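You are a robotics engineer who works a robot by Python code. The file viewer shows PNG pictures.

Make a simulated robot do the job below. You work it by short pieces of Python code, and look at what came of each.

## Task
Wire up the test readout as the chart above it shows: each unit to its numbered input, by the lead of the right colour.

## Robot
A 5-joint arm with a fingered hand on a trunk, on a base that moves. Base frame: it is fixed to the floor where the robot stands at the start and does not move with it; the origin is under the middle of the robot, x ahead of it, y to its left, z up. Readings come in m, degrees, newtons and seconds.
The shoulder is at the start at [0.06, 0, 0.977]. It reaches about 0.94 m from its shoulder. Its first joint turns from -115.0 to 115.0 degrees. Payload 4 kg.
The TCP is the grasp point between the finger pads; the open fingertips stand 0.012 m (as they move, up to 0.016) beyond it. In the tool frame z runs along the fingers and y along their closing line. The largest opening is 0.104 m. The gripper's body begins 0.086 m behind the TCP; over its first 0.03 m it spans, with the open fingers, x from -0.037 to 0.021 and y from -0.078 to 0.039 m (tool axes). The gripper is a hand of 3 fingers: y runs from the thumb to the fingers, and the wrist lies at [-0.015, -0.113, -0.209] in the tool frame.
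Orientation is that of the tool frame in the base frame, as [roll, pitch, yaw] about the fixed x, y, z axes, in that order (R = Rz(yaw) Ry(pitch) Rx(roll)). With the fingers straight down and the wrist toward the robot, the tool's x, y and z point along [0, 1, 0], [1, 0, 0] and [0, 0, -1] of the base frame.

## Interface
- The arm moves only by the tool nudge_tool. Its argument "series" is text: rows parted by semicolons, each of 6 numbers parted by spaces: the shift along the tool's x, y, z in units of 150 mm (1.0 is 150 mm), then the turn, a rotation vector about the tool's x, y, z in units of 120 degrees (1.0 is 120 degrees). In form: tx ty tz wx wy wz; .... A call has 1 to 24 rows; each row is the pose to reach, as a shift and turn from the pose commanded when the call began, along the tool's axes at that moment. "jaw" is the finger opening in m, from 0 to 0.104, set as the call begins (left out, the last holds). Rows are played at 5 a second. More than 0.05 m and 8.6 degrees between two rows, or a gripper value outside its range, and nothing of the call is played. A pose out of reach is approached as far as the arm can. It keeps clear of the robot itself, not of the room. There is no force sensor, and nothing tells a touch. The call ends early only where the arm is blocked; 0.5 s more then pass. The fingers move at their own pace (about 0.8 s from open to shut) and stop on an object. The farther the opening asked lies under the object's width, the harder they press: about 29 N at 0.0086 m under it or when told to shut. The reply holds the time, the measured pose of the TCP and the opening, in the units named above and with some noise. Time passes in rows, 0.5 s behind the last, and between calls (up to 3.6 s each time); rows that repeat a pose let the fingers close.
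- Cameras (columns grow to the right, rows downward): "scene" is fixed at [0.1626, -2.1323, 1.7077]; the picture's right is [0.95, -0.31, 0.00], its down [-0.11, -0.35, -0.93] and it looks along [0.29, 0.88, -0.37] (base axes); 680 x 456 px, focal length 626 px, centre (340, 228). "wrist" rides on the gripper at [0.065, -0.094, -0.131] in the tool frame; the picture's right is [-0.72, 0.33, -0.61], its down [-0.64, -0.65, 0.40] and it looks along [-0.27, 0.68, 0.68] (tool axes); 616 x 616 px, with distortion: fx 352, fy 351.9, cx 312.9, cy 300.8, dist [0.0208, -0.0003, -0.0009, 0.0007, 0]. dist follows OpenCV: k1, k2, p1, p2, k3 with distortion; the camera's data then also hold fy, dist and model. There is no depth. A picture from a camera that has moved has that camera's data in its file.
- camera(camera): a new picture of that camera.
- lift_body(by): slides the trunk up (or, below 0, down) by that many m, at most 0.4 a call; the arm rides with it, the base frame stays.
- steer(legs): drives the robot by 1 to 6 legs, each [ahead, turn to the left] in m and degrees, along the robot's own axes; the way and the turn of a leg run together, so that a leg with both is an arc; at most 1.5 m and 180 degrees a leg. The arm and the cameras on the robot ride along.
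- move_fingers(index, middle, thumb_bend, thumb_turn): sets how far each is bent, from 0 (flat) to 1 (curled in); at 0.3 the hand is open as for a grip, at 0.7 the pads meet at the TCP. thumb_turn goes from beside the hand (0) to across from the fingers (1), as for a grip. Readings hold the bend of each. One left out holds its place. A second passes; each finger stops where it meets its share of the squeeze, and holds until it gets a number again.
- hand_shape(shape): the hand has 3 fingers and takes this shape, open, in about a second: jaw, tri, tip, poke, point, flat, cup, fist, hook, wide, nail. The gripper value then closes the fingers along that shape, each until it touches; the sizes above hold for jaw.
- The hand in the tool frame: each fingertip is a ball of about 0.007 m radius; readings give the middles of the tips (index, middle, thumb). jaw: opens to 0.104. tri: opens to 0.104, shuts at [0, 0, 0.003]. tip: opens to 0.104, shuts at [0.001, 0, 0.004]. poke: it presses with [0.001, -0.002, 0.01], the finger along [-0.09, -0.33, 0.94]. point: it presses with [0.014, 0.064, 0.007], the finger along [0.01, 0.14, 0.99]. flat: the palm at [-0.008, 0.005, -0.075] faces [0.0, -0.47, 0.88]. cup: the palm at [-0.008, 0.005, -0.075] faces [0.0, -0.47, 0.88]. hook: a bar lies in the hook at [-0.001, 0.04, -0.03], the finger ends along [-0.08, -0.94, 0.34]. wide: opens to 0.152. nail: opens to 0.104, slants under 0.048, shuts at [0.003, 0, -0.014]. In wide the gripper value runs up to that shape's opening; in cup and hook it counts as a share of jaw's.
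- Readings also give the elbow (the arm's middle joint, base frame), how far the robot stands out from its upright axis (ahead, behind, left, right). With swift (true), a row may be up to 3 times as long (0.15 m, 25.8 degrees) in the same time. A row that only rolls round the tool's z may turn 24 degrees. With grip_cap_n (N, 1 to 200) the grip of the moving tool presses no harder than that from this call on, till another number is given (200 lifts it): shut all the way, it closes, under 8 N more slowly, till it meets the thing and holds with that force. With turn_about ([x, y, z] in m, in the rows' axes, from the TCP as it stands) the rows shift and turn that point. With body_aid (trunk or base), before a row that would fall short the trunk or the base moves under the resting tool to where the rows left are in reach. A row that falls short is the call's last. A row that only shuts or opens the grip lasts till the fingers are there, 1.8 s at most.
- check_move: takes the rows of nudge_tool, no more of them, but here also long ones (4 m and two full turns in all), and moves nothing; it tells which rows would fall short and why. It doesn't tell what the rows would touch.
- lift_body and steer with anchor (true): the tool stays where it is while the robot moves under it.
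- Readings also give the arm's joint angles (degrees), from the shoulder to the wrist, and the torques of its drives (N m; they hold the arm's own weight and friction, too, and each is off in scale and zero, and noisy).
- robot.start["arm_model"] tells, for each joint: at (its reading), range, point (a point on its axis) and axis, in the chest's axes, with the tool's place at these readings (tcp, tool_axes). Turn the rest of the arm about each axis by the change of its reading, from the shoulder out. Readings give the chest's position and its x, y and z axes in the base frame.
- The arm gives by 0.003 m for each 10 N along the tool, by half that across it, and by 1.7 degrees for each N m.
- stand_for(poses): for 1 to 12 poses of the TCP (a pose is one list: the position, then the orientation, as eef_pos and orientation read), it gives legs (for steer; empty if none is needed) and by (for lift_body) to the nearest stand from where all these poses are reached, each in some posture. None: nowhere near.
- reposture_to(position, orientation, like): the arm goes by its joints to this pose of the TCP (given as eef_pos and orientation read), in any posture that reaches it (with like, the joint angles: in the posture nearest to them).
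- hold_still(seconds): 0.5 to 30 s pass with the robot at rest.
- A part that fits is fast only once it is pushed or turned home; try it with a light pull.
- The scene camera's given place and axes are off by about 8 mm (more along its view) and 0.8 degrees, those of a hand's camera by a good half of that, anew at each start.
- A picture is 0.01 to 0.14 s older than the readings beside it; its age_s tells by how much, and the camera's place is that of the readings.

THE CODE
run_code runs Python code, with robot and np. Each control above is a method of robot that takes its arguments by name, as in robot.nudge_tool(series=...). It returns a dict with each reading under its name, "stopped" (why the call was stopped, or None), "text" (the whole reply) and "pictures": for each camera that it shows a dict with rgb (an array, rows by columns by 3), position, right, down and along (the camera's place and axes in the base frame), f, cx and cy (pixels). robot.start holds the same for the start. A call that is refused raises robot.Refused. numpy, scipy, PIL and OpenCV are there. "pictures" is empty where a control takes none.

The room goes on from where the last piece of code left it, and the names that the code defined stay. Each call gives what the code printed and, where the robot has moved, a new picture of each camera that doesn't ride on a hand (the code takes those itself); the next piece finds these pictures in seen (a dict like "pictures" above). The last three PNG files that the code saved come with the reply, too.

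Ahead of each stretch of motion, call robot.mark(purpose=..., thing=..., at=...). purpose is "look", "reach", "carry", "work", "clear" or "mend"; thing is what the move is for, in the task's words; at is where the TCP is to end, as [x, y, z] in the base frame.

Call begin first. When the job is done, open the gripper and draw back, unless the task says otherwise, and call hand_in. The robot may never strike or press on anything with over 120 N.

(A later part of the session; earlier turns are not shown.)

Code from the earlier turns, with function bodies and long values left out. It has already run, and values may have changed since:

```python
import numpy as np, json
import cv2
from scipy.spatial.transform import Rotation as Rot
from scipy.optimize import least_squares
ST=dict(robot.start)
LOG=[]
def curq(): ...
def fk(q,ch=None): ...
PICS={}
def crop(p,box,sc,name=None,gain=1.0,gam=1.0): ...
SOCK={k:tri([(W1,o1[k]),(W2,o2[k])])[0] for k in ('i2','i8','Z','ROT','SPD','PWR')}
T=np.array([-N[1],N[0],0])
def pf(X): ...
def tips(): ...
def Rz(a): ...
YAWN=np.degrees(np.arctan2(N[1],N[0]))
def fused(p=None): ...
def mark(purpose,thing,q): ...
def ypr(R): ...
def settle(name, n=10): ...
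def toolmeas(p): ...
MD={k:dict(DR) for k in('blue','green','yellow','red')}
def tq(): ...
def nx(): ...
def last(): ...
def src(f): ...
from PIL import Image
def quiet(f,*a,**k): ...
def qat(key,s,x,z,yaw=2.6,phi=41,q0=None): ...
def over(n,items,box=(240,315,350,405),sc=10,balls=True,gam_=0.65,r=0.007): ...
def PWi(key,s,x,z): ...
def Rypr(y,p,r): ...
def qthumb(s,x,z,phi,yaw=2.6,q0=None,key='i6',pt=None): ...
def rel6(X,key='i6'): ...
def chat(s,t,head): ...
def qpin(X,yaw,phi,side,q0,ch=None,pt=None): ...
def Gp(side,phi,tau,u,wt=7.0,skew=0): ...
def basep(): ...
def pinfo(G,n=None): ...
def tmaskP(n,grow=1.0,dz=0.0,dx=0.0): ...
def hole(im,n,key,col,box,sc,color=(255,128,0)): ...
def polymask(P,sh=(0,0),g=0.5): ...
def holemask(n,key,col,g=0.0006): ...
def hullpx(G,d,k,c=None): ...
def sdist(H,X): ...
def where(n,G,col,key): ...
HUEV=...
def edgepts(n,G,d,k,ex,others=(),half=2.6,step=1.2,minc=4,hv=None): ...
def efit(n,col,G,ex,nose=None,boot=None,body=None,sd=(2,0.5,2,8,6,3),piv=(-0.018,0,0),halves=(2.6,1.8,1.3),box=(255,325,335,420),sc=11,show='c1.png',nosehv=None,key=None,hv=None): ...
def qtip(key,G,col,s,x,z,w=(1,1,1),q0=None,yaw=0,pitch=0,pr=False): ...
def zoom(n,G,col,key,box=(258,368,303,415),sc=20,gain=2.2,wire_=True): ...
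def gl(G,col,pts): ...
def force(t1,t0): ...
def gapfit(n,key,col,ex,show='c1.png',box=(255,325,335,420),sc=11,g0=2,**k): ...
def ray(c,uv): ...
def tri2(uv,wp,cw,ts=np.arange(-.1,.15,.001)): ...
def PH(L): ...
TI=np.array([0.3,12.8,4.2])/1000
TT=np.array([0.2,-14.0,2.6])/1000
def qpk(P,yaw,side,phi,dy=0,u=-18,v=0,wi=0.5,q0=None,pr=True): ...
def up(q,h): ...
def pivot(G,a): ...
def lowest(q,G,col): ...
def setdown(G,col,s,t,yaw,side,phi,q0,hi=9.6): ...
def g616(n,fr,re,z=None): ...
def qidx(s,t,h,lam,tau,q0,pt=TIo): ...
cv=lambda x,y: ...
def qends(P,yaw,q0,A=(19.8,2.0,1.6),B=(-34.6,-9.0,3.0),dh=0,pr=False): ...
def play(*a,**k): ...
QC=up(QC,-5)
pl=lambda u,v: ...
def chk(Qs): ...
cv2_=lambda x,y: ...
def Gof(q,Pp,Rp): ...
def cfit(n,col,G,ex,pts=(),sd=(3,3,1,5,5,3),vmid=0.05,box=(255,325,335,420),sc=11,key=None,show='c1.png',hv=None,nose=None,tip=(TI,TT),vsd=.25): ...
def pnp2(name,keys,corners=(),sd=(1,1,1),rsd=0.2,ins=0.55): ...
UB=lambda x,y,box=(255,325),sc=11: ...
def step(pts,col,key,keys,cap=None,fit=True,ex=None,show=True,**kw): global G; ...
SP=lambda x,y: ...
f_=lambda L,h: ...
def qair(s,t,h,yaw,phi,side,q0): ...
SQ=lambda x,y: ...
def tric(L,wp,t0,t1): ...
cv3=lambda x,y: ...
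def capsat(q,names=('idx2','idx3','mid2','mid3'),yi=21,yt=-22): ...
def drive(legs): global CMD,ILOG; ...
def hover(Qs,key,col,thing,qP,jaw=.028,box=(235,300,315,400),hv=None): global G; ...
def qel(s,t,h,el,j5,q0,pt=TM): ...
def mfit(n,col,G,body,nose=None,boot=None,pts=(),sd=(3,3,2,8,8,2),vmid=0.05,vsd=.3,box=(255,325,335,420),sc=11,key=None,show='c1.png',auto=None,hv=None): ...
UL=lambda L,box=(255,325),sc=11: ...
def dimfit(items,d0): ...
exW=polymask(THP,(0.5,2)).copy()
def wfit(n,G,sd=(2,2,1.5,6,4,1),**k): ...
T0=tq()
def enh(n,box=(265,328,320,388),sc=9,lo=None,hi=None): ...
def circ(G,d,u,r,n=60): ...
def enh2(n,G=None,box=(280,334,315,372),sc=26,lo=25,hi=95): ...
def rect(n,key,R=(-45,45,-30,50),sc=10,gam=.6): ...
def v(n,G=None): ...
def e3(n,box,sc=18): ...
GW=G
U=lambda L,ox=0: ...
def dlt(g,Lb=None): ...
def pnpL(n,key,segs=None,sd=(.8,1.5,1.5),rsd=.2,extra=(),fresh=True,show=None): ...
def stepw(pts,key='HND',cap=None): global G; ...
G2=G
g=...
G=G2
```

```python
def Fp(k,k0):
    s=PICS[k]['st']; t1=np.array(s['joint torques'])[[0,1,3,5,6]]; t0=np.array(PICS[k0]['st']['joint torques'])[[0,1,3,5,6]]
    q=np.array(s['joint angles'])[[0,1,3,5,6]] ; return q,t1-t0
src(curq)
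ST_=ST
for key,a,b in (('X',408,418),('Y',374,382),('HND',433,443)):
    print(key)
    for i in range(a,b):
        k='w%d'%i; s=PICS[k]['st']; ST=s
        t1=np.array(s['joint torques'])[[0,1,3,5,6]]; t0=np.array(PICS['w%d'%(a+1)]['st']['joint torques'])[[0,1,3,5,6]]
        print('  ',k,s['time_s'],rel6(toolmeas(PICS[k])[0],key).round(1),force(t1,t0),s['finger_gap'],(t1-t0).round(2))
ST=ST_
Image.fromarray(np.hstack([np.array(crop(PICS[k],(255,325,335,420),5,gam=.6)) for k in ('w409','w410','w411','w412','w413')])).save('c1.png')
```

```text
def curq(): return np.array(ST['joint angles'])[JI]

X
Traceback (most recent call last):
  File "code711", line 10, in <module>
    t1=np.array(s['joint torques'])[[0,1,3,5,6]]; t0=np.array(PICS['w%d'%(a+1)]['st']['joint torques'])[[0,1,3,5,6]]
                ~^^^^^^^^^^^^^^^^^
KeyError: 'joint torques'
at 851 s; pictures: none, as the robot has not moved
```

```python
ST=ST_; print(ST['time_s'],ST.keys()); print(PICS['w410']['st'].keys())
def logof(k):
    s=PICS[k]['st']; return min(LOG,key=lambda r:np.abs(np.array(r['eef_pos'])-s['eef_pos']).sum()+np.abs(np.array(r['orientation'])-s['orientation']).sum()*.001)
try:
  for key,a,b in (('X',408,418),('Y',374,382),('HND',433,443)):
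    print(key); t0=np.array(logof('w%d'%(a+1))['joint torques'])[[0,1,3,5,6]]
    for i in range(a,b):
        k='w%d'%i; s=logof(k); ST=s; t1=np.array(s['joint torques'])[[0,1,3,5,6]]
        print('  ',k,s['time_s'],rel6(toolmeas(PICS[k])[0],key).round(1),force(t1,t0),s['finger_gap'],(t1-t0).round(2))
finally: ST=ST_
Image.fromarray(np.hstack([np.array(crop(PICS[k],(255,325,335,420),5,gam=.6)) for k in ('w409','w410','w411','w412','w413')])).save('c1.png')
```

```text
850.5 dict_keys(['stopped', 'text', 'time_s', 'eef_pos', 'orientation', 'finger_gap', 'shape', 'bend', 'fingertips', 'joint angles', 'joint torques', 'elbow', "joints allow a turn about the tool's z of", 'trunk travel left (down, up)', 'robot x, y, heading', 'stands out', 'chest position', 'chest axes', 'pictures'])
dict_keys(['eef_pos', 'orientation', 'joint angles', 'chest position', 'chest axes', 'finger_gap', 'fingertips'])
X
   w408 785.5 [-41.2   0.7   5. ] [-2.7  0.8  1.5] 0.013 [ 0.49  0.95  0.14 -0.03 -0.04]
   w409 786.4 [-35.    0.7   4. ] [ 0.  0. -0.] 0.013 [0. 0. 0. 0. 0.]
   w410 787.3 [-28.9  -0.8   4.8] [-4.  -0.6  0. ] 0.013 [ 2.1  -0.32 -0.88 -0.3  -0.12]
   w411 788.2 [-28.2   0.5   4. ] [-3.3 -2.4 -0.8] 0.013 [ 3.03 -0.69 -0.39 -0.35 -0.14]
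   w412 789.3 [-23.8  -0.6   5.4] [-8.4 -0.1  0.3] 0.013 [ 3.97 -0.61 -1.45 -0.8  -0.2 ]
   w413 790.2 [-17.8  -1.3   4.8] [-11.8   0.3   1.7] 0.0126 [ 5.44 -0.04 -2.26 -0.77 -0.22]
   w414 791.1 [-16.4  -0.9   5.4] [-22.4   0.8   0.7] 0.0121 [10.14 -2.09 -5.83 -1.95 -0.51]
   w415 791.8 [-13.9  -1.6   5.8] [-24.8  -0.8  -0.9] 0.0122 [12.62 -3.56 -6.89 -2.44 -0.6 ]
   w416 792.8 [-16.4  -0.8   4.9] [ 0.9 -1.2  1.3] 0.0117 [0.65 1.23 1.76 0.3  0.09]
   w417 793.3 [-17.3  -0.6   4.6] [ 4.6 -2.3  0.2] 0.0114 [-0.98  1.03  2.18  0.57  0.06]
Y
   w374 719.0 [-44.3  -1.8   5.3] [-0.6  0.9  0.8] 0.0121 [-0.31  0.75  0.53 -0.06  0.02]
   w375 719.9 [-38.2  -1.8   4.2] [ 0.  0. -0.] 0.012 [0. 0. 0. 0. 0.]
   w376 721.0 [-33.6  -3.9   4.7] [-3.   0.5  0.8] 0.0127 [ 0.85  0.15 -0.69 -0.12 -0.04]
   w377 722.1 [-30.7  -2.8   5.6] [-6.7 -1.1  0.8] 0.0127 [ 3.4  -0.22 -1.48 -0.42 -0.13]
   w378 723.2 [-25.6  -3.1   4.4] [-12.3  -1.7   1.7] 0.0126 [ 5.87 -0.19 -2.7  -0.68 -0.25]
   w379 724.2 [-19.6  -2.4   5.2] [-19.   -2.8   2.1] 0.0122 [ 9.44 -0.78 -4.42 -1.21 -0.37]
   w380 724.8 [-18.7  -2.    5.1] [-26.3  -2.6   4.3] 0.0121 [12.09 -0.1  -5.66 -1.48 -0.47]
   w381 725.9 [-21.5  -1.9   4.9] [ 9.1 -0.4 -0.9] 0.0108 [-3.21  0.6   2.6   0.66  0.19]
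HND
   w433 844.0 [-41.1  -3.9   5.5] [ 3.8 -1.2 -2.5] 0.0078 [-0.86 -0.44  0.66 -0.14 -0.01]
   w434 844.7 [-36.6  -4.9   3.7] [ 0.  0. -0.] 0.0078 [0. 0. 0. 0. 0.]
   w435 845.6 [-32.4  -4.8   3.6] [-3.  -1.1 -0.7] 0.0079 [ 2.19 -0.88 -0.92 -0.4  -0.08]
   w436 846.4 [-32.2  -4.3   4.8] [-5.4 -2.8 -0.3] 0.0079 [ 4.06 -0.67 -1.1  -0.49 -0.17]
   w437 847.3 [-32.9  -2.4   4.8] [-2.7 -4.2 -1.2] 0.0079 [ 4.02 -0.73 -0.34 -0.31 -0.13]
   w438 847.3 [-32.9  -2.4   4.8] [-2.7 -4.2 -1.2] 0.0079 [ 4.02 -0.73 -0.34 -0.31 -0.13]
   w439 848.1 [-31.8  -3.    5.2] [-10.1  -3.    1.5] 0.0077 [ 6.37 -0.61 -1.95 -0.51 -0.2 ]
   w440 849.0 [-32.7  -3.4   3.9] [ 0.4 -2.  -1.6] 0.0073 [ 1.19 -1.   -0.23 -0.13 -0.06]
   w441 849.9 [-35.2  -7.1   4.9] [ 3.8 -1.3 -2.6] 0.007 [-0.61 -0.74  0.5  -0.15  0.  ]
   w442 850.5 [-33.7  -7.9   4.5] [-7.2 -0.3  0. ] 0.0074 [ 3.55 -1.8  -2.36 -0.63 -0.13]
at 851 s; pictures: c1.png
```

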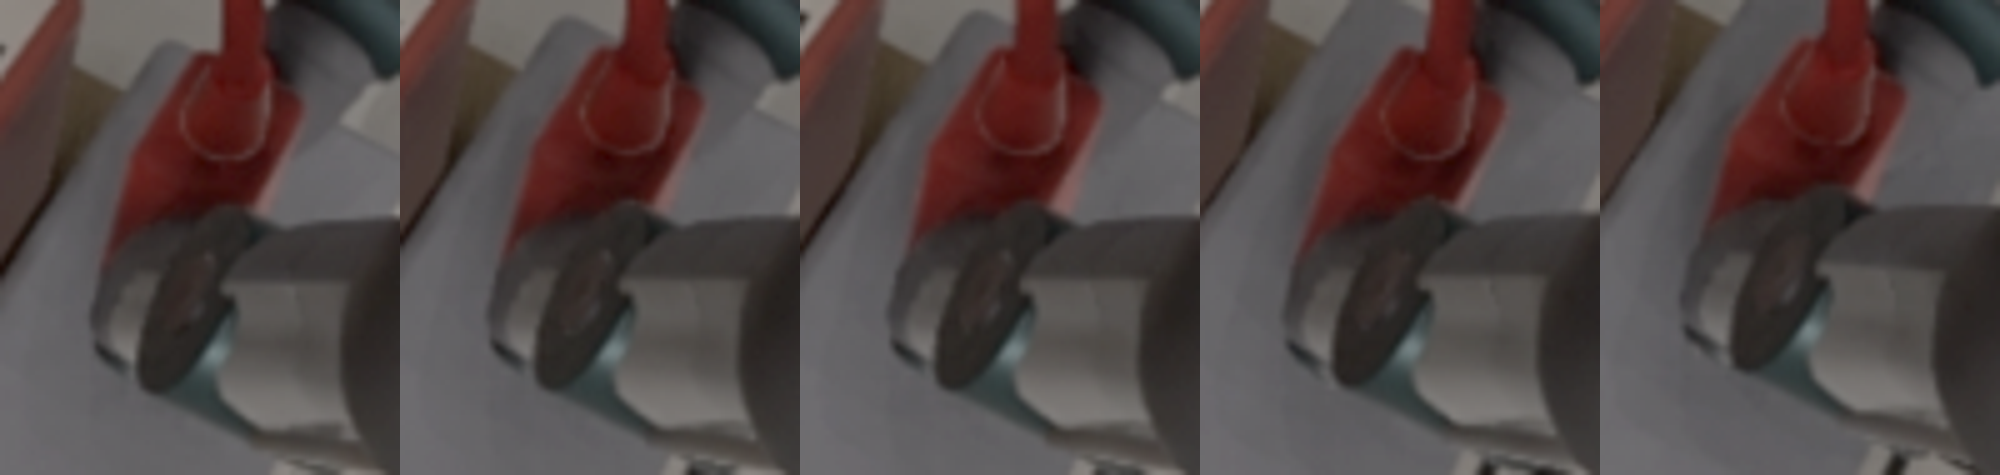

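```python
runs=[]; cur=[]
for r in LOG:
    g=r['finger_gap']
    if 0.002<g<0.019: cur.append(r)
    elif cur: runs.append(cur); cur=[]
if cur: runs.append(cur)
for c in runs:
    if c[0]['time_s']>430: print(c[0]['time_s'],c[-1]['time_s'],(pf(np.array(c[0]['eef_pos']))).round(3),[round(r['finger_gap']*1000,1) for r in c][:14])
for k in ('w409','w428','w434','w442'): print(k,np.round(np.array(PICS[k]['st']['fingertips']),4).tolist())
print(TI,TT); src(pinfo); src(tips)
```

```text
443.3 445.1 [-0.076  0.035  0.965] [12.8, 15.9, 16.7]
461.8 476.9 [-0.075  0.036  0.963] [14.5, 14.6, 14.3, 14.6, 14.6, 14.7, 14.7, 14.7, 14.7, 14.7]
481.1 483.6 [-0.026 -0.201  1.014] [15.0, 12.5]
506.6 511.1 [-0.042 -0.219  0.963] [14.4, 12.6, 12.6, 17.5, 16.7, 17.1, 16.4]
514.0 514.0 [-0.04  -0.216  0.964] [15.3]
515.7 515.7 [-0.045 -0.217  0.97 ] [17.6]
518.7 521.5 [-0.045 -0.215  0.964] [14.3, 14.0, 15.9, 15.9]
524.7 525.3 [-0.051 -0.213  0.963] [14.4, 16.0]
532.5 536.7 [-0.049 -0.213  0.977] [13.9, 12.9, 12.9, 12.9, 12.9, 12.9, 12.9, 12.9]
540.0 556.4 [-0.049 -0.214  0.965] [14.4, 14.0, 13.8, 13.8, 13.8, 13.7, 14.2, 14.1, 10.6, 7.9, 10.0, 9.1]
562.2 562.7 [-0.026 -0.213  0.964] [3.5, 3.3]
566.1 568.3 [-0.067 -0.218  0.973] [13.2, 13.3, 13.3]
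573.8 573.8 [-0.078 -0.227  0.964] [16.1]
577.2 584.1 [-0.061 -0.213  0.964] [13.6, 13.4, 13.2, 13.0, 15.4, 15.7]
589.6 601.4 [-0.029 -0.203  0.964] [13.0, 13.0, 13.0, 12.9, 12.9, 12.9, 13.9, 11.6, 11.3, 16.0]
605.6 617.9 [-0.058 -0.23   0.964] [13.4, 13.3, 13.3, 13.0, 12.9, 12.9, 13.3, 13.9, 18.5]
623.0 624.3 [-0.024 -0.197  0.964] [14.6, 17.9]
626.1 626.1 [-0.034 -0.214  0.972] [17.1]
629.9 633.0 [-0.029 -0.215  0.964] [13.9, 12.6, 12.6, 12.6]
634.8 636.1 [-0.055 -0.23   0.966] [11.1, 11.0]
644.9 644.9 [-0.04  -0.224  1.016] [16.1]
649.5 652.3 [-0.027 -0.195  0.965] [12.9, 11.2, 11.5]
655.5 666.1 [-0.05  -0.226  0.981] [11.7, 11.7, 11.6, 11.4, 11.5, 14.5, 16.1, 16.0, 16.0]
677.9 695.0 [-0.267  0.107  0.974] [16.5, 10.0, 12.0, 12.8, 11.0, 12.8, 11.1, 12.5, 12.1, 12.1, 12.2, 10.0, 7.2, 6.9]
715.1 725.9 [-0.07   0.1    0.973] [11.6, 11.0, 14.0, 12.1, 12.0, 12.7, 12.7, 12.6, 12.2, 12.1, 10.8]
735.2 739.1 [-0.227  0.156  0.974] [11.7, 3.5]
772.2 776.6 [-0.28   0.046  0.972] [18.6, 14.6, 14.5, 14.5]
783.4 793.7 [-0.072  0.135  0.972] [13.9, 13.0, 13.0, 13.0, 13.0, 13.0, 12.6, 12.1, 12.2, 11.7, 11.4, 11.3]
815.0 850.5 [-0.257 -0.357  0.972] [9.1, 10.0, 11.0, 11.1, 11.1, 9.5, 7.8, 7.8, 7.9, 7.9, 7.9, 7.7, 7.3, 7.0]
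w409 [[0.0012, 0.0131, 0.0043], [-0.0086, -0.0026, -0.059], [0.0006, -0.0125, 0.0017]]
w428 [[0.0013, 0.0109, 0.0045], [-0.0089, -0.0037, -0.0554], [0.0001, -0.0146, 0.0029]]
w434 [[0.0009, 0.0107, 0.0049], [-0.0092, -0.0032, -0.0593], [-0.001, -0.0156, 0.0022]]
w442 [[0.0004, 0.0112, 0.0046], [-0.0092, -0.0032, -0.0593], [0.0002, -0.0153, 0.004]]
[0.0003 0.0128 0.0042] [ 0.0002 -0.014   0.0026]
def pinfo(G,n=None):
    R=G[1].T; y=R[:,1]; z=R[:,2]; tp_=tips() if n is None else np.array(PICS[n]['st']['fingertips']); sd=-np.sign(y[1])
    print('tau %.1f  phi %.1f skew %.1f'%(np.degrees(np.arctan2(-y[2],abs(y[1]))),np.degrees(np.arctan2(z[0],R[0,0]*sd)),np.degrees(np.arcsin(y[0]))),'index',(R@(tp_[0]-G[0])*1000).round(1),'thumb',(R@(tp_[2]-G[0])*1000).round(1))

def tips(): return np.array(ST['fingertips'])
at 851 s; pictures: none, as the robot has not moved
```

```python
mark('mend','white lead',qtip('HND',G,'white',-2.5,-.7,-.3))
P_,R_=fk(QC); print(QC.round(2))
q1=gl(G,'white',[(-6.3,0.3,0)])[0]; Gs=G; 
QC_=QC; QC=q1; q2=gl(G,'white',[(0,0.7,-.4)])[0]; QC=QC_
def adj(q,G,col,dj5):
    "turn the last joint by dj5 and keep the nose tip in place"
    P,R=fk(q); pt=G[0]+G[1]@[MD[col]['Ln'],0,0]; X=P+R@pt; q=np.array(q,float); q[4]+=dj5
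    f=lambda x:(lambda PR:(PR[0]+PR[1]@pt-X)*1000)(fk(np.r_[x,q[3:]])); return np.r_[least_squares(f,q[:3]).x,q[3:]]
q2=adj(q2,G,'white',-1.5); print(q1.round(2),q2.round(2),ypr(Rz(YAWN).T@fk(q2)[1]@G[1]))
play([q1,q2]); n=nx(); settle(n); print('force',force(tq(),T0),ST['finger_gap']); pnpL(n,'HND'); G=wfit(n,G,key='HND',sd=(1.5,1,1,4,3,.7)); e=where(n,G,'white','HND')
```

```text
[-87.51  56.27  86.89 -31.42 -67.66]
[-87.74  55.61  88.37 -32.23 -67.56] [-87.74  55.68  88.48 -32.32 -69.08] [-8.  -3.3  2.6]
t 851.4 rows 2 stopped None | err mm [0.5 0.2 0.5] deg [-0.19  0.05  0.06] | q [-87.8  55.5  88.5 -32.  -69.2] gap 0.007
force [ 3.1 -0.5 -2. ] 0.007
pnpL [-0.59 -0.47 -0.31 -0.04 -0.04 -0.04] n 85 rms px 0.07
mfit [ 0.8 -0.2  0.  -0.9  1.8 -0.1] sd [0.7 0.4 0.1 0.7 1.  0.7] n 38 cost 2.1
tau -0.6  phi 58.7 skew 0.3 index [-21.4  11.8   2.6] thumb [-21.4 -14.4   3.3]
tip (s,right,up) [-1.59 -0.29 -0.77] ypr [-8.  -1.5  1.6]
at 851 s; pictures: scene, c1.png
```

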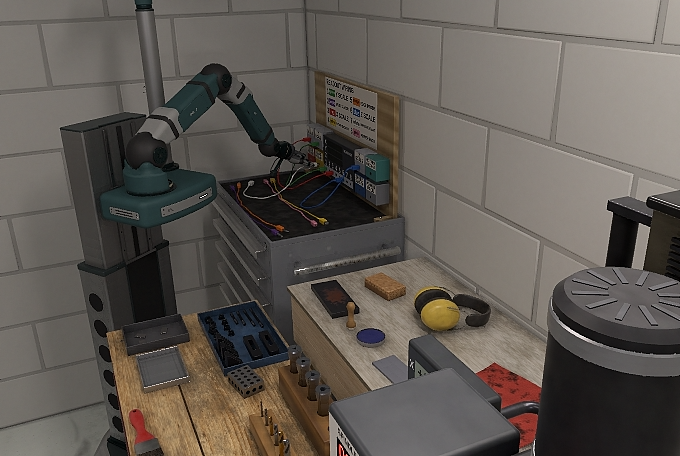

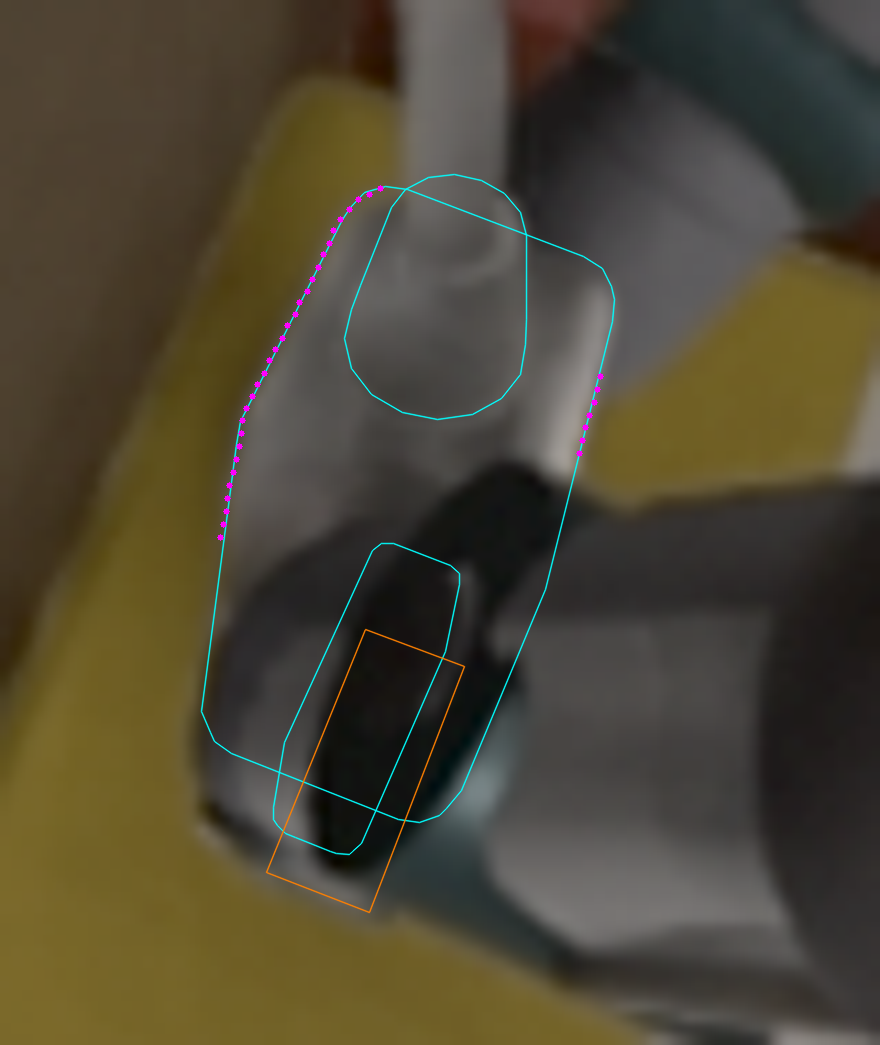

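```python
mark('work','white lead',gl(G,'white',[(10,0,0)])[0])
e=stepw([(0.3,-0.1,.9),(2.5,-.1,.9),(5,0,.9)])
```

```text
t 852.2 rows 3 stopped None | err mm [-0.8  0.4  1.6] deg [-0.17  0.06  0.1 ] | q [-87.6  55.7  87.6 -31.3 -69.3] gap 0.007
force (s,right,up) [-0.1 -0.9 -1.8] gap 0.007
pnpL [-0.68 -1.15 -0.65 -0.03 -0.03 -0.03] n 87 rms px 0.07
mfit [-0.4  0.2 -0.1  0.4  1.  -0.1] sd [0.7 0.5 0.1 0.6 0.7 0.7] n 41 cost 1.6
tau -0.1  phi 59.8 skew 0.2 index [-21.1  11.7   2.6] thumb [-21.1 -14.5   3.5]
tip (s,right,up) [ 0.96 -0.74  0.2 ] ypr [-8.1 -0.5  2. ]
at 852 s; pictures: scene, c1.png
```

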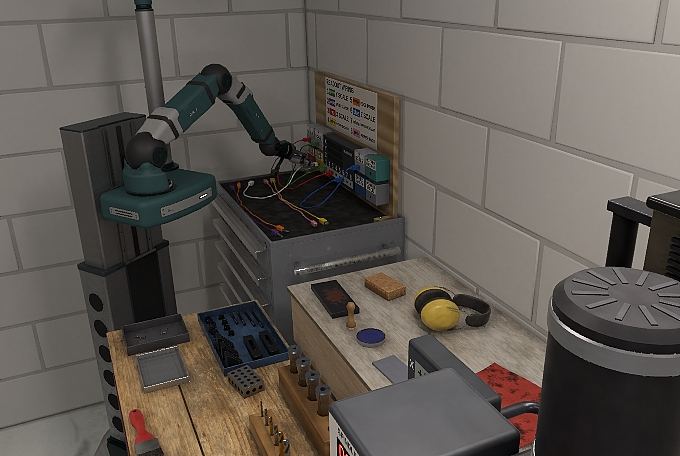

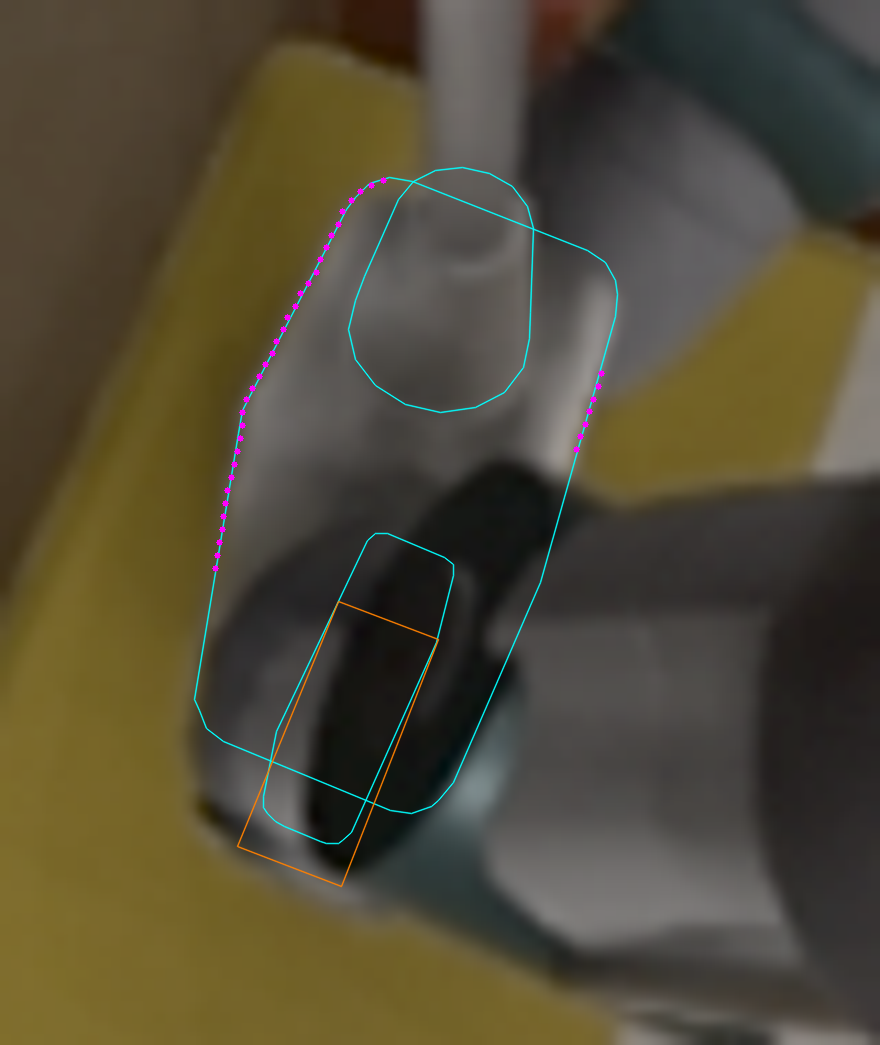

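```python
e=stepw([(2.5,0.8,0),(5,2.2,0)])
```

```text
t 852.9 rows 2 stopped None | err mm [-3.7  1.5  1.4] deg [-0.13  0.13  0.24] | q [-87.4  56.   87.  -30.9 -69.3] gap 0.0069
force (s,right,up) [-7.6 -1.3 -0. ] gap 0.0069
pnpL [-0.55 -1.03  0.02 -0.04 -0.03 -0.01] n 86 rms px 0.06
mfit [-0.7 -0.  -0.1  0.   0.6 -0.1] sd [0.6 0.4 0.1 0.6 0.6 0.7] n 43 cost 2.8
tau -0.1  phi 60.4 skew 0.1 index [-21.   11.6   3. ] thumb [-20.4 -14.5   3.6]
tip (s,right,up) [ 2.98 -0.11  0.16] ypr [-8.4  0.1  1.9]
at 853 s; pictures: scene, c1.png
```

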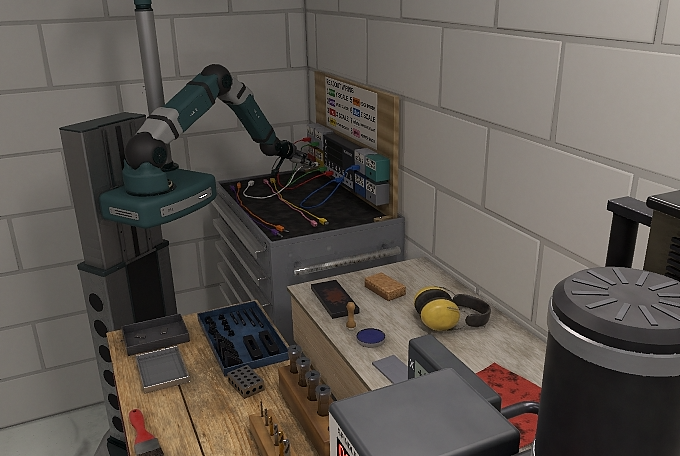

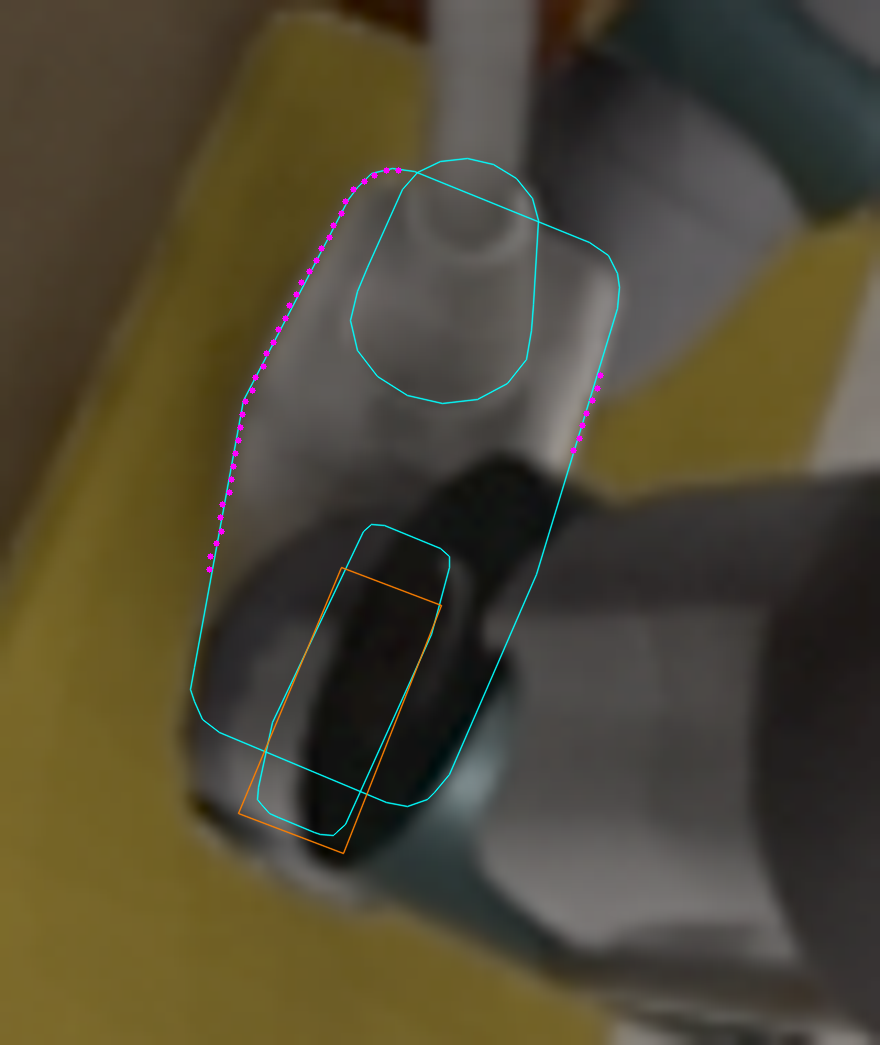

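```python
e=stepw([(1,2,0),(3,3.5,0),(5,4.5,0)],cap=14); print(rel6(toolmeas(PICS[last()])[0],'HND').round(1))
```

```text
t 853.8 rows 3 stopped None | err mm [-6.5  2.4  1.5] deg [-0.09  0.3   0.32] | q [-87.1  56.1  86.7 -30.7 -69.3] gap 0.007
force (s,right,up) [-12.2  -5.3   0.8] gap 0.007
pnpL [-0.95 -0.84  0.09 -0.01 -0.04 -0.02] n 82 rms px 0.07
mfit [-0.9  0.1  0.9 -4.6  1.1 -0. ] sd [0.9 0.5 0.4 3.  2.7 0.7] n 10 cost 9.1
tau -4.7  phi 61.5 skew 0.1 index [-20.1  11.8  -0.2] thumb [-20.7 -13.8   0.8]
tip (s,right,up) [4.38 2.36 0.99] ypr [-8.6  1.3 -2.7]
[-26.7  -2.9   6.5]
at 854 s; pictures: scene, c1.png
```

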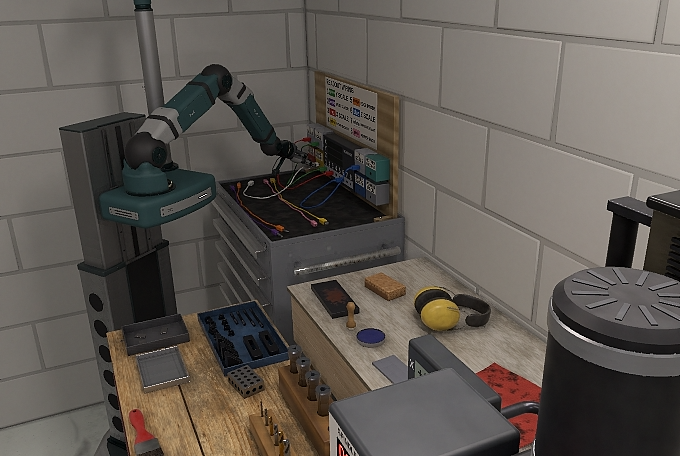

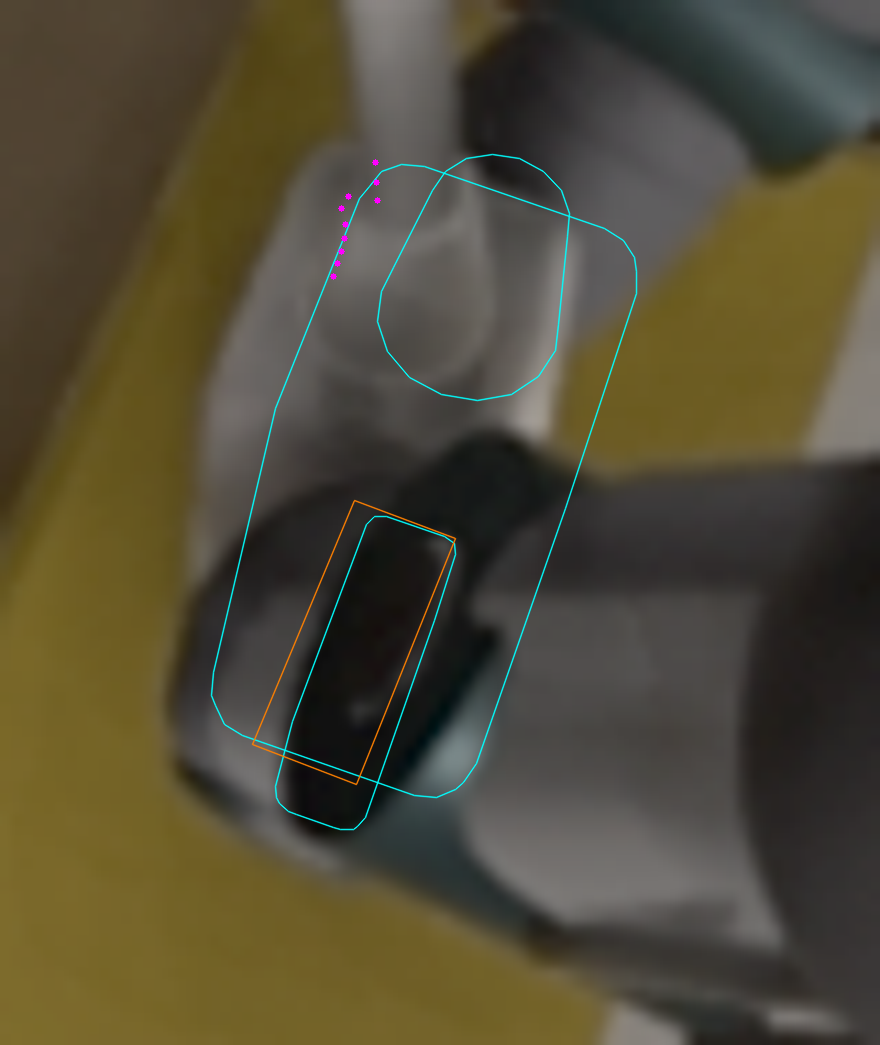

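```python
n=last()
G=wfit(n,G,body=U([(335,143),(305,165),(270,240),(230,335),(205,395),(200,470),(197,540),(578,260),(565,340),(552,420)]),sd=(3,3,4,8,10,3),key='HND'); e=where(n,G,'white','HND')
Pt,Rt=toolmeas(PICS[n]); print('rear',rel6(Pt+Rt@(G[0]+G[1]@[-.0282,0,0]),'HND').round(2),'TCP',rel6(Pt,'HND').round(1))
```

```text
mfit [-1.4 -0.6 -2.4  1.6 -3.6 -0.8] sd [0.7 0.5 0.1 0.6 0.6 2.3] n 55 cost 6.9
tau -3.2  phi 57.9 skew -0.4 index [-18.7  12.4   1.9] thumb [-18.9 -13.2   3.6]
tip (s,right,up) [2.78 3.09 0.33] ypr [-9.3 -2.4 -1.2]
rear [-33.51  -2.83  -1.18] TCP [-26.7  -2.9   6.5]
at 854 s; pictures: c1.png
```

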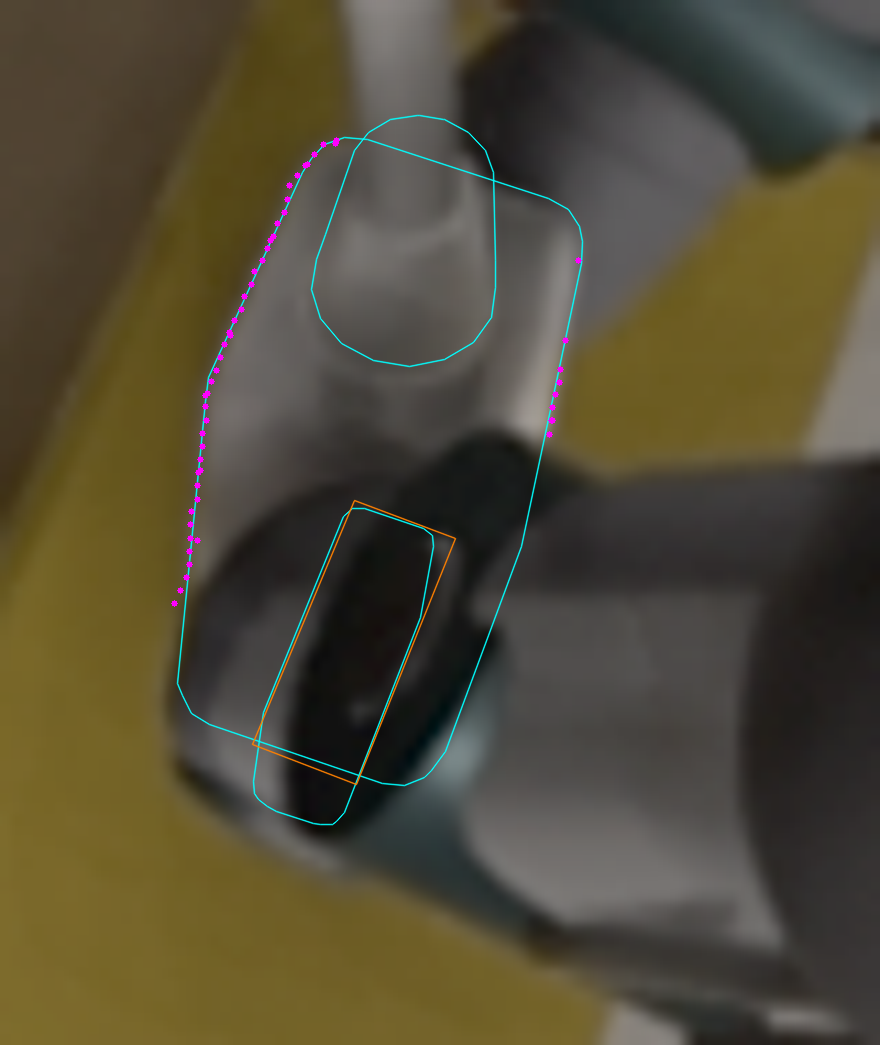

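```python
def fitin(n,key,col,G,body=None,auto=None,hv=None,show='c1.png',**k):
    "pose of a plug whose nose is in the socket: the axis runs through the mouth"
    Pt,Rt=toolmeas(PICS[n]); d=MD[col]; box=(255,325,335,420); sc=11
    def po(x):
        R=Rz(YAWN)@Rot.from_euler('ZYX',x[1:4],degrees=True).as_matrix(); P=SOCK[key]+(x[4]*T+np.array([0,0,x[5]]))/1000+R@[x[0]/1000-d['Ln'],0,0]; return Rt.T@(P-Pt),Rt.T@R
    rear=rel6(Pt+Rt@(G[0]+G[1]@[-d['L'],0,0]),key); L=(d['L']+d['Ln'])*1000
    x=np.array([rear[0]+L,np.degrees(rear[1]/-rear[0]),np.degrees(rear[2]/-rear[0]),ypr(Rz(YAWN).T@Rt@G[1])[2],0,0]); x0=x.copy(); body=np.zeros((0,2)) if body is None else np.array(body)
    for h in (3,1.8,1.3):
        Xb=np.vstack([body,edgepts(n,po(x),d,0,auto,others=(1,2,3),half=h,hv=hv or HUEV[col])])
        def f(x):
            r=sdist(hullpx(po(x),d,0),Xb)/.5; return np.r_[r/(1+r**2/2)**.25,(x[:4]-x0[:4])/[3,5,5,4],x[4:]/.25]
        r=least_squares(f,x,jac='3-point'); x=r.x
    sd=np.sqrt(np.diag(np.linalg.inv(r.jac.T@r.jac))); Gn=po(x); print('depth,yaw,pitch,roll',x[:4].round(1),'sd',sd[:4].round(1),'off',x[4:].round(2),'n',len(Xb),'cost %.1f'%r.cost,'TCP',rel6(Pt,key).round(1)); pinfo(Gn,n)
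    if show:
        im=np.array(crop(PICS[n],box,sc,gam=0.6)); px=lambda U:np.round((U-box[:2]+.5)*sc).astype(np.int32)
        for k in (0,1,2): cv2.polylines(im,[px(hullpx(Gn,d,k))],True,(0,255,255),1,cv2.LINE_AA)
        for u in px(Xb): cv2.circle(im,tuple(int(a) for a in u),3,(255,0,255),-1)
        Image.fromarray(im).save(show)
    return Gn
G=fitin(n,'HND','white',G,auto=exW,hv=(-.25,-.15,1),show=None)
def stepi(pts,key='HND',col='white',cap=None,**k):
    global G
    play(gl(G,col,pts),cap=cap); n=nx(); settle(n); print('force (s,right,up)',force(tq(),T0),'gap',ST['finger_gap']); pnpL(n,key); G=fitin(n,key,col,G,auto=exW,hv=(-.25,-.15,1),**k)
stepi([(-2,1.5,0),(-2,2.5,0),(1,2.5,0)],cap=12)
```

```text
depth,yaw,pitch,roll [ 2.2 -2.9 -1.3 -1.1] sd [1.4 1.7 0.6 0.7] off [-0.1  -0.19] n 45 cost 5.5 TCP [-26.7  -2.9   6.5]
tau -2.9  phi 59.2 skew 5.9 index [-16.5  12.6   1.7] thumb [-19.5 -12.9   3.6]
t 854.8 rows 3 stopped None | err mm [-4.9  3.4  0.8] deg [-0.09  0.32  0.36] | q [-86.9  56.3  86.4 -30.6 -69.4] gap 0.0079
force (s,right,up) [-11.2  -4.5   1.1] gap 0.0079
pnpL [-0.69 -0.99 -0.17 -0.05 -0.04 -0.03] n 83 rms px 0.06
depth,yaw,pitch,roll [ 6.7 -0.1  0.   1.3] sd [1.5 1.8 0.7 0.7] off [-0.    0.16] n 40 cost 3.0 TCP [-24.1  -1.4   5.2]
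tau -0.6  phi 60.5 skew 8.8 index [-17.3  12.6   1.9] thumb [-21.6 -13.    4.4]
at 855 s; pictures: scene, c1.png
```

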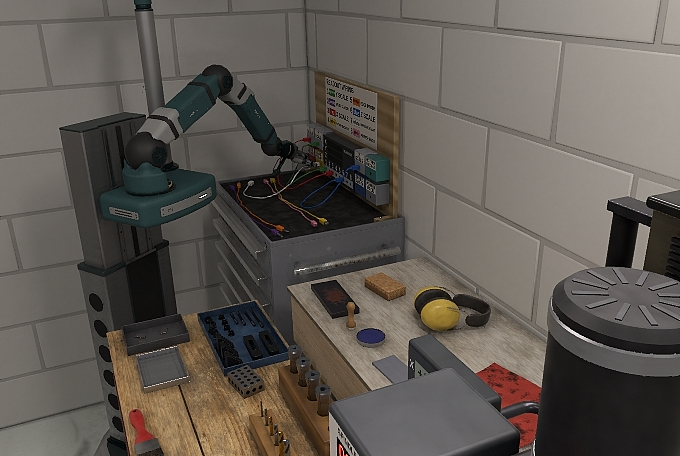

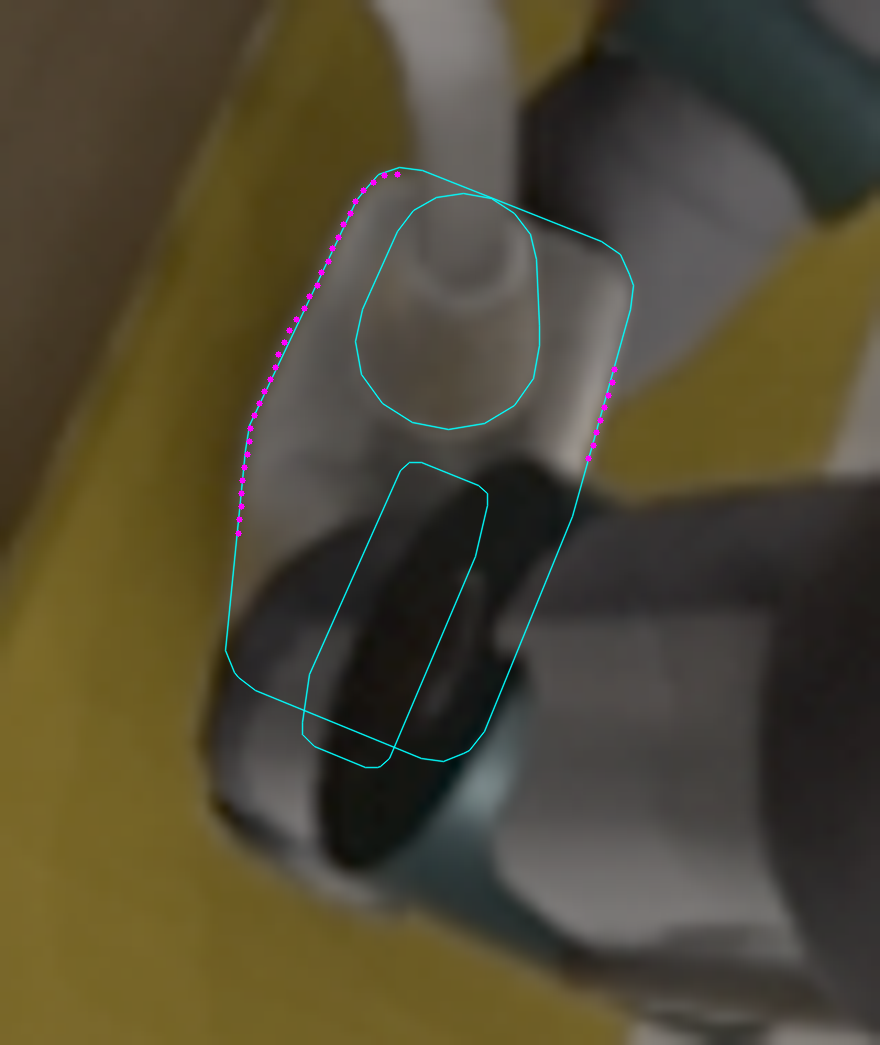

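```python
stepi([(2,-.4,0),(4,-.8,0),(6,-1,0)],cap=22)
```

```text
t 855.5 rows 3 stopped None | err mm [-8.8  2.4  0.5] deg [-0.35  0.21  0.49] | q [-86.8  56.7  85.8 -30.2 -69.7] gap 0.0067
force (s,right,up) [-19.8  -4.4   2. ] gap 0.0067
pnpL [-1.18 -0.71  0.05  0.03 -0.04  0.01] n 86 rms px 0.07
depth,yaw,pitch,roll [ 6.2  2.7  0.7 -2.2] sd [1.7 1.7 0.7 0.7] off [-0.    0.12] n 40 cost 2.2 TCP [-22.8  -1.5   5.5]
tau -4.0  phi 61.5 skew 11.6 index [-15.9  11.8   1.9] thumb [-20.4 -12.1   3.7]
at 856 s; pictures: scene, c1.png
```

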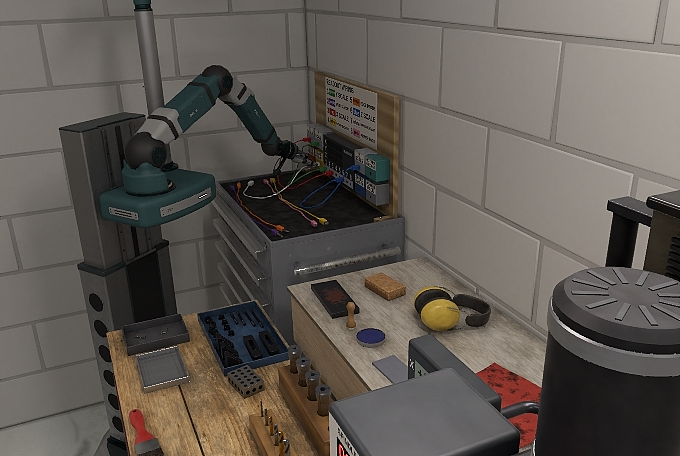

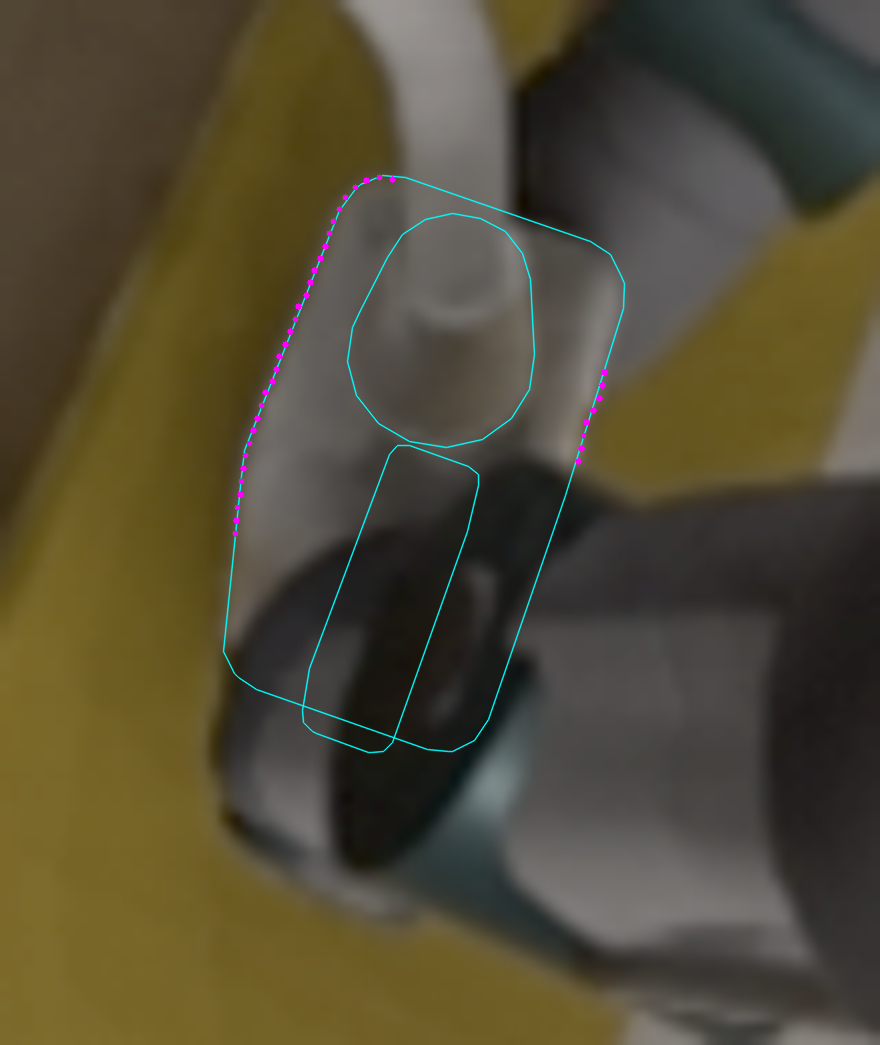

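```python
Qs=gl(G,'white',[(3,-1.2,0),(3,-1.2,0),(-4,-2,0),(-12.5,-2.5,0)]); play(Qs[:2],cap=200); print(force(tq(),T0),rel6(fused()[0],'HND').round(1)); play(Qs[2:]); n=nx(); settle(n); print('force',force(tq(),T0),ST['finger_gap']); pnpL(n,'HND'); G=fitin(n,'HND','white',G,auto=exW,hv=(-.25,-.15,1))
```

```text
t 856.2 rows 2 stopped None | err mm [-11.6   1.8   1.1] deg [-0.07  0.44  0.38] | q [-86.8  56.9  85.3 -29.9 -69.4] gap 0.0065
[-25.   -1.7   1.8] [-21.2  -2.6   5.6]
t 857.1 rows 2 stopped None | err mm [0.8 1.6 0.5] deg [0.04 0.06 0.05] | q [-87.2  56.1  86.9 -31.2 -69.3] gap 0.006
force [ 4.  -0.5 -0.9] 0.006
pnpL [-0.7  -1.14 -0.05 -0.06 -0.04 -0.03] n 85 rms px 0.06
depth,yaw,pitch,roll [ 4.6  4.2  0.8 -2.5] sd [1.7 1.5 0.6 0.7] off [0.   0.13] n 36 cost 1.3 TCP [-24.5  -1.5   4.7]
tau -4.9  phi 61.7 skew 13.0 index [-14.7  11.6   1.1] thumb [-19.3 -11.1   3.4]
at 857 s; pictures: scene, c1.png
```

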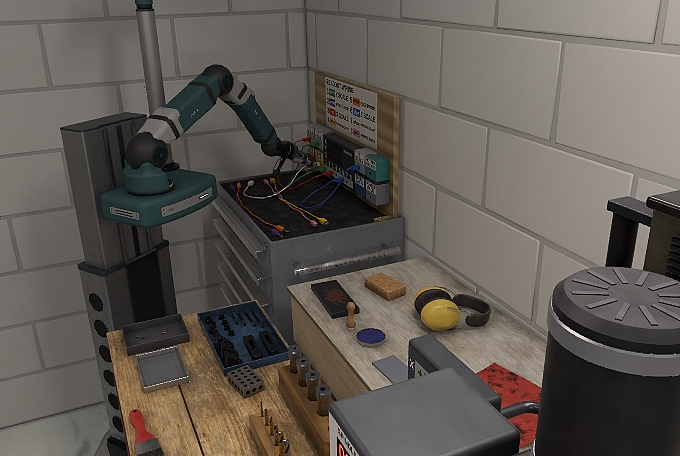

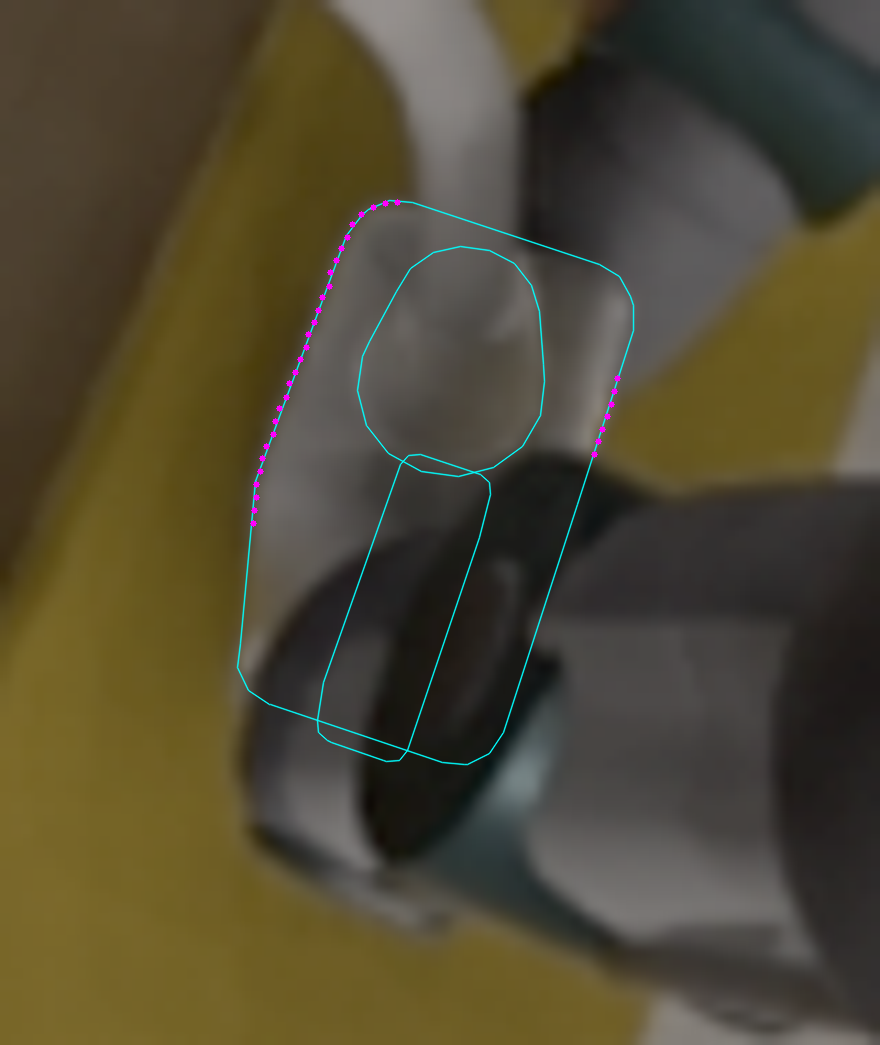

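```python
Qs=gl(G,'white',[(-3,-.5,0),(0,-.8,0)]); play(Qs[:1]); print(force(tq(),T0),rel6(fused()[0],'HND').round(1)); n=nx(); settle(n); pnpL(n,'HND'); g=fitin(n,'HND','white',G,auto=exW,hv=(-.25,-.15,1),show=None)
mark('clear','white lead',Qs[1]); play(Qs[1:],jaw=.028,cap=7); n=nx(); settle(n); pnpL(n,'HND'); G=fitin(n,'HND','white',G,auto=exW,hv=(-.25,-.15,1)); print(ST['finger_gap'])
Image.fromarray(PICS[n]['rgb']).save('c2.png')
```

```text
t 857.6 rows 1 stopped None | err mm [2.8 2.1 0.5] deg [ 0.01 -0.01 -0.02] | q [-87.2  56.   87.2 -31.5 -69.3] gap 0.0054
[11.7  0.  -2.7] [-25.4  -2.9   5.1]
pnpL [-0.48 -0.88 -0.16  0.01 -0.03 -0.04] n 85 rms px 0.06
depth,yaw,pitch,roll [ 4.1  3.5  0.9 -3.3] sd [1.1 1.1 0.5 0.7] off [-0.    0.02] n 36 cost 1.6 TCP [-25.3  -2.1   4.5]
tau -5.8  phi 61.7 skew 12.2 index [-15.1  12.    1.1] thumb [-20.  -11.1   4. ]
t 858.3 rows 1 stopped None | err mm [-0.8  1.2  1.1] deg [-0.04  0.01  0.08] | q [-87.1  56.   87.2 -31.3 -69.4] gap 0.0241
settled after 7
pnpL [-0.71 -1.67 -0.31 -0.04 -0.04 -0.03] n 77 rms px 0.07
depth,yaw,pitch,roll [ 4.7  2.2  1.  -3. ] sd [1.  1.2 0.5 0.7] off [0.01 0.03] n 38 cost 1.4 TCP [-26.6  -1.8   5.4]
tau -5.4  phi 61.8 skew 10.9 index [-15.3  22.    4.9] thumb [-23.8 -18.    1.6]
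0.0241
at 858 s; pictures: scene, c1.png, c2.png
```

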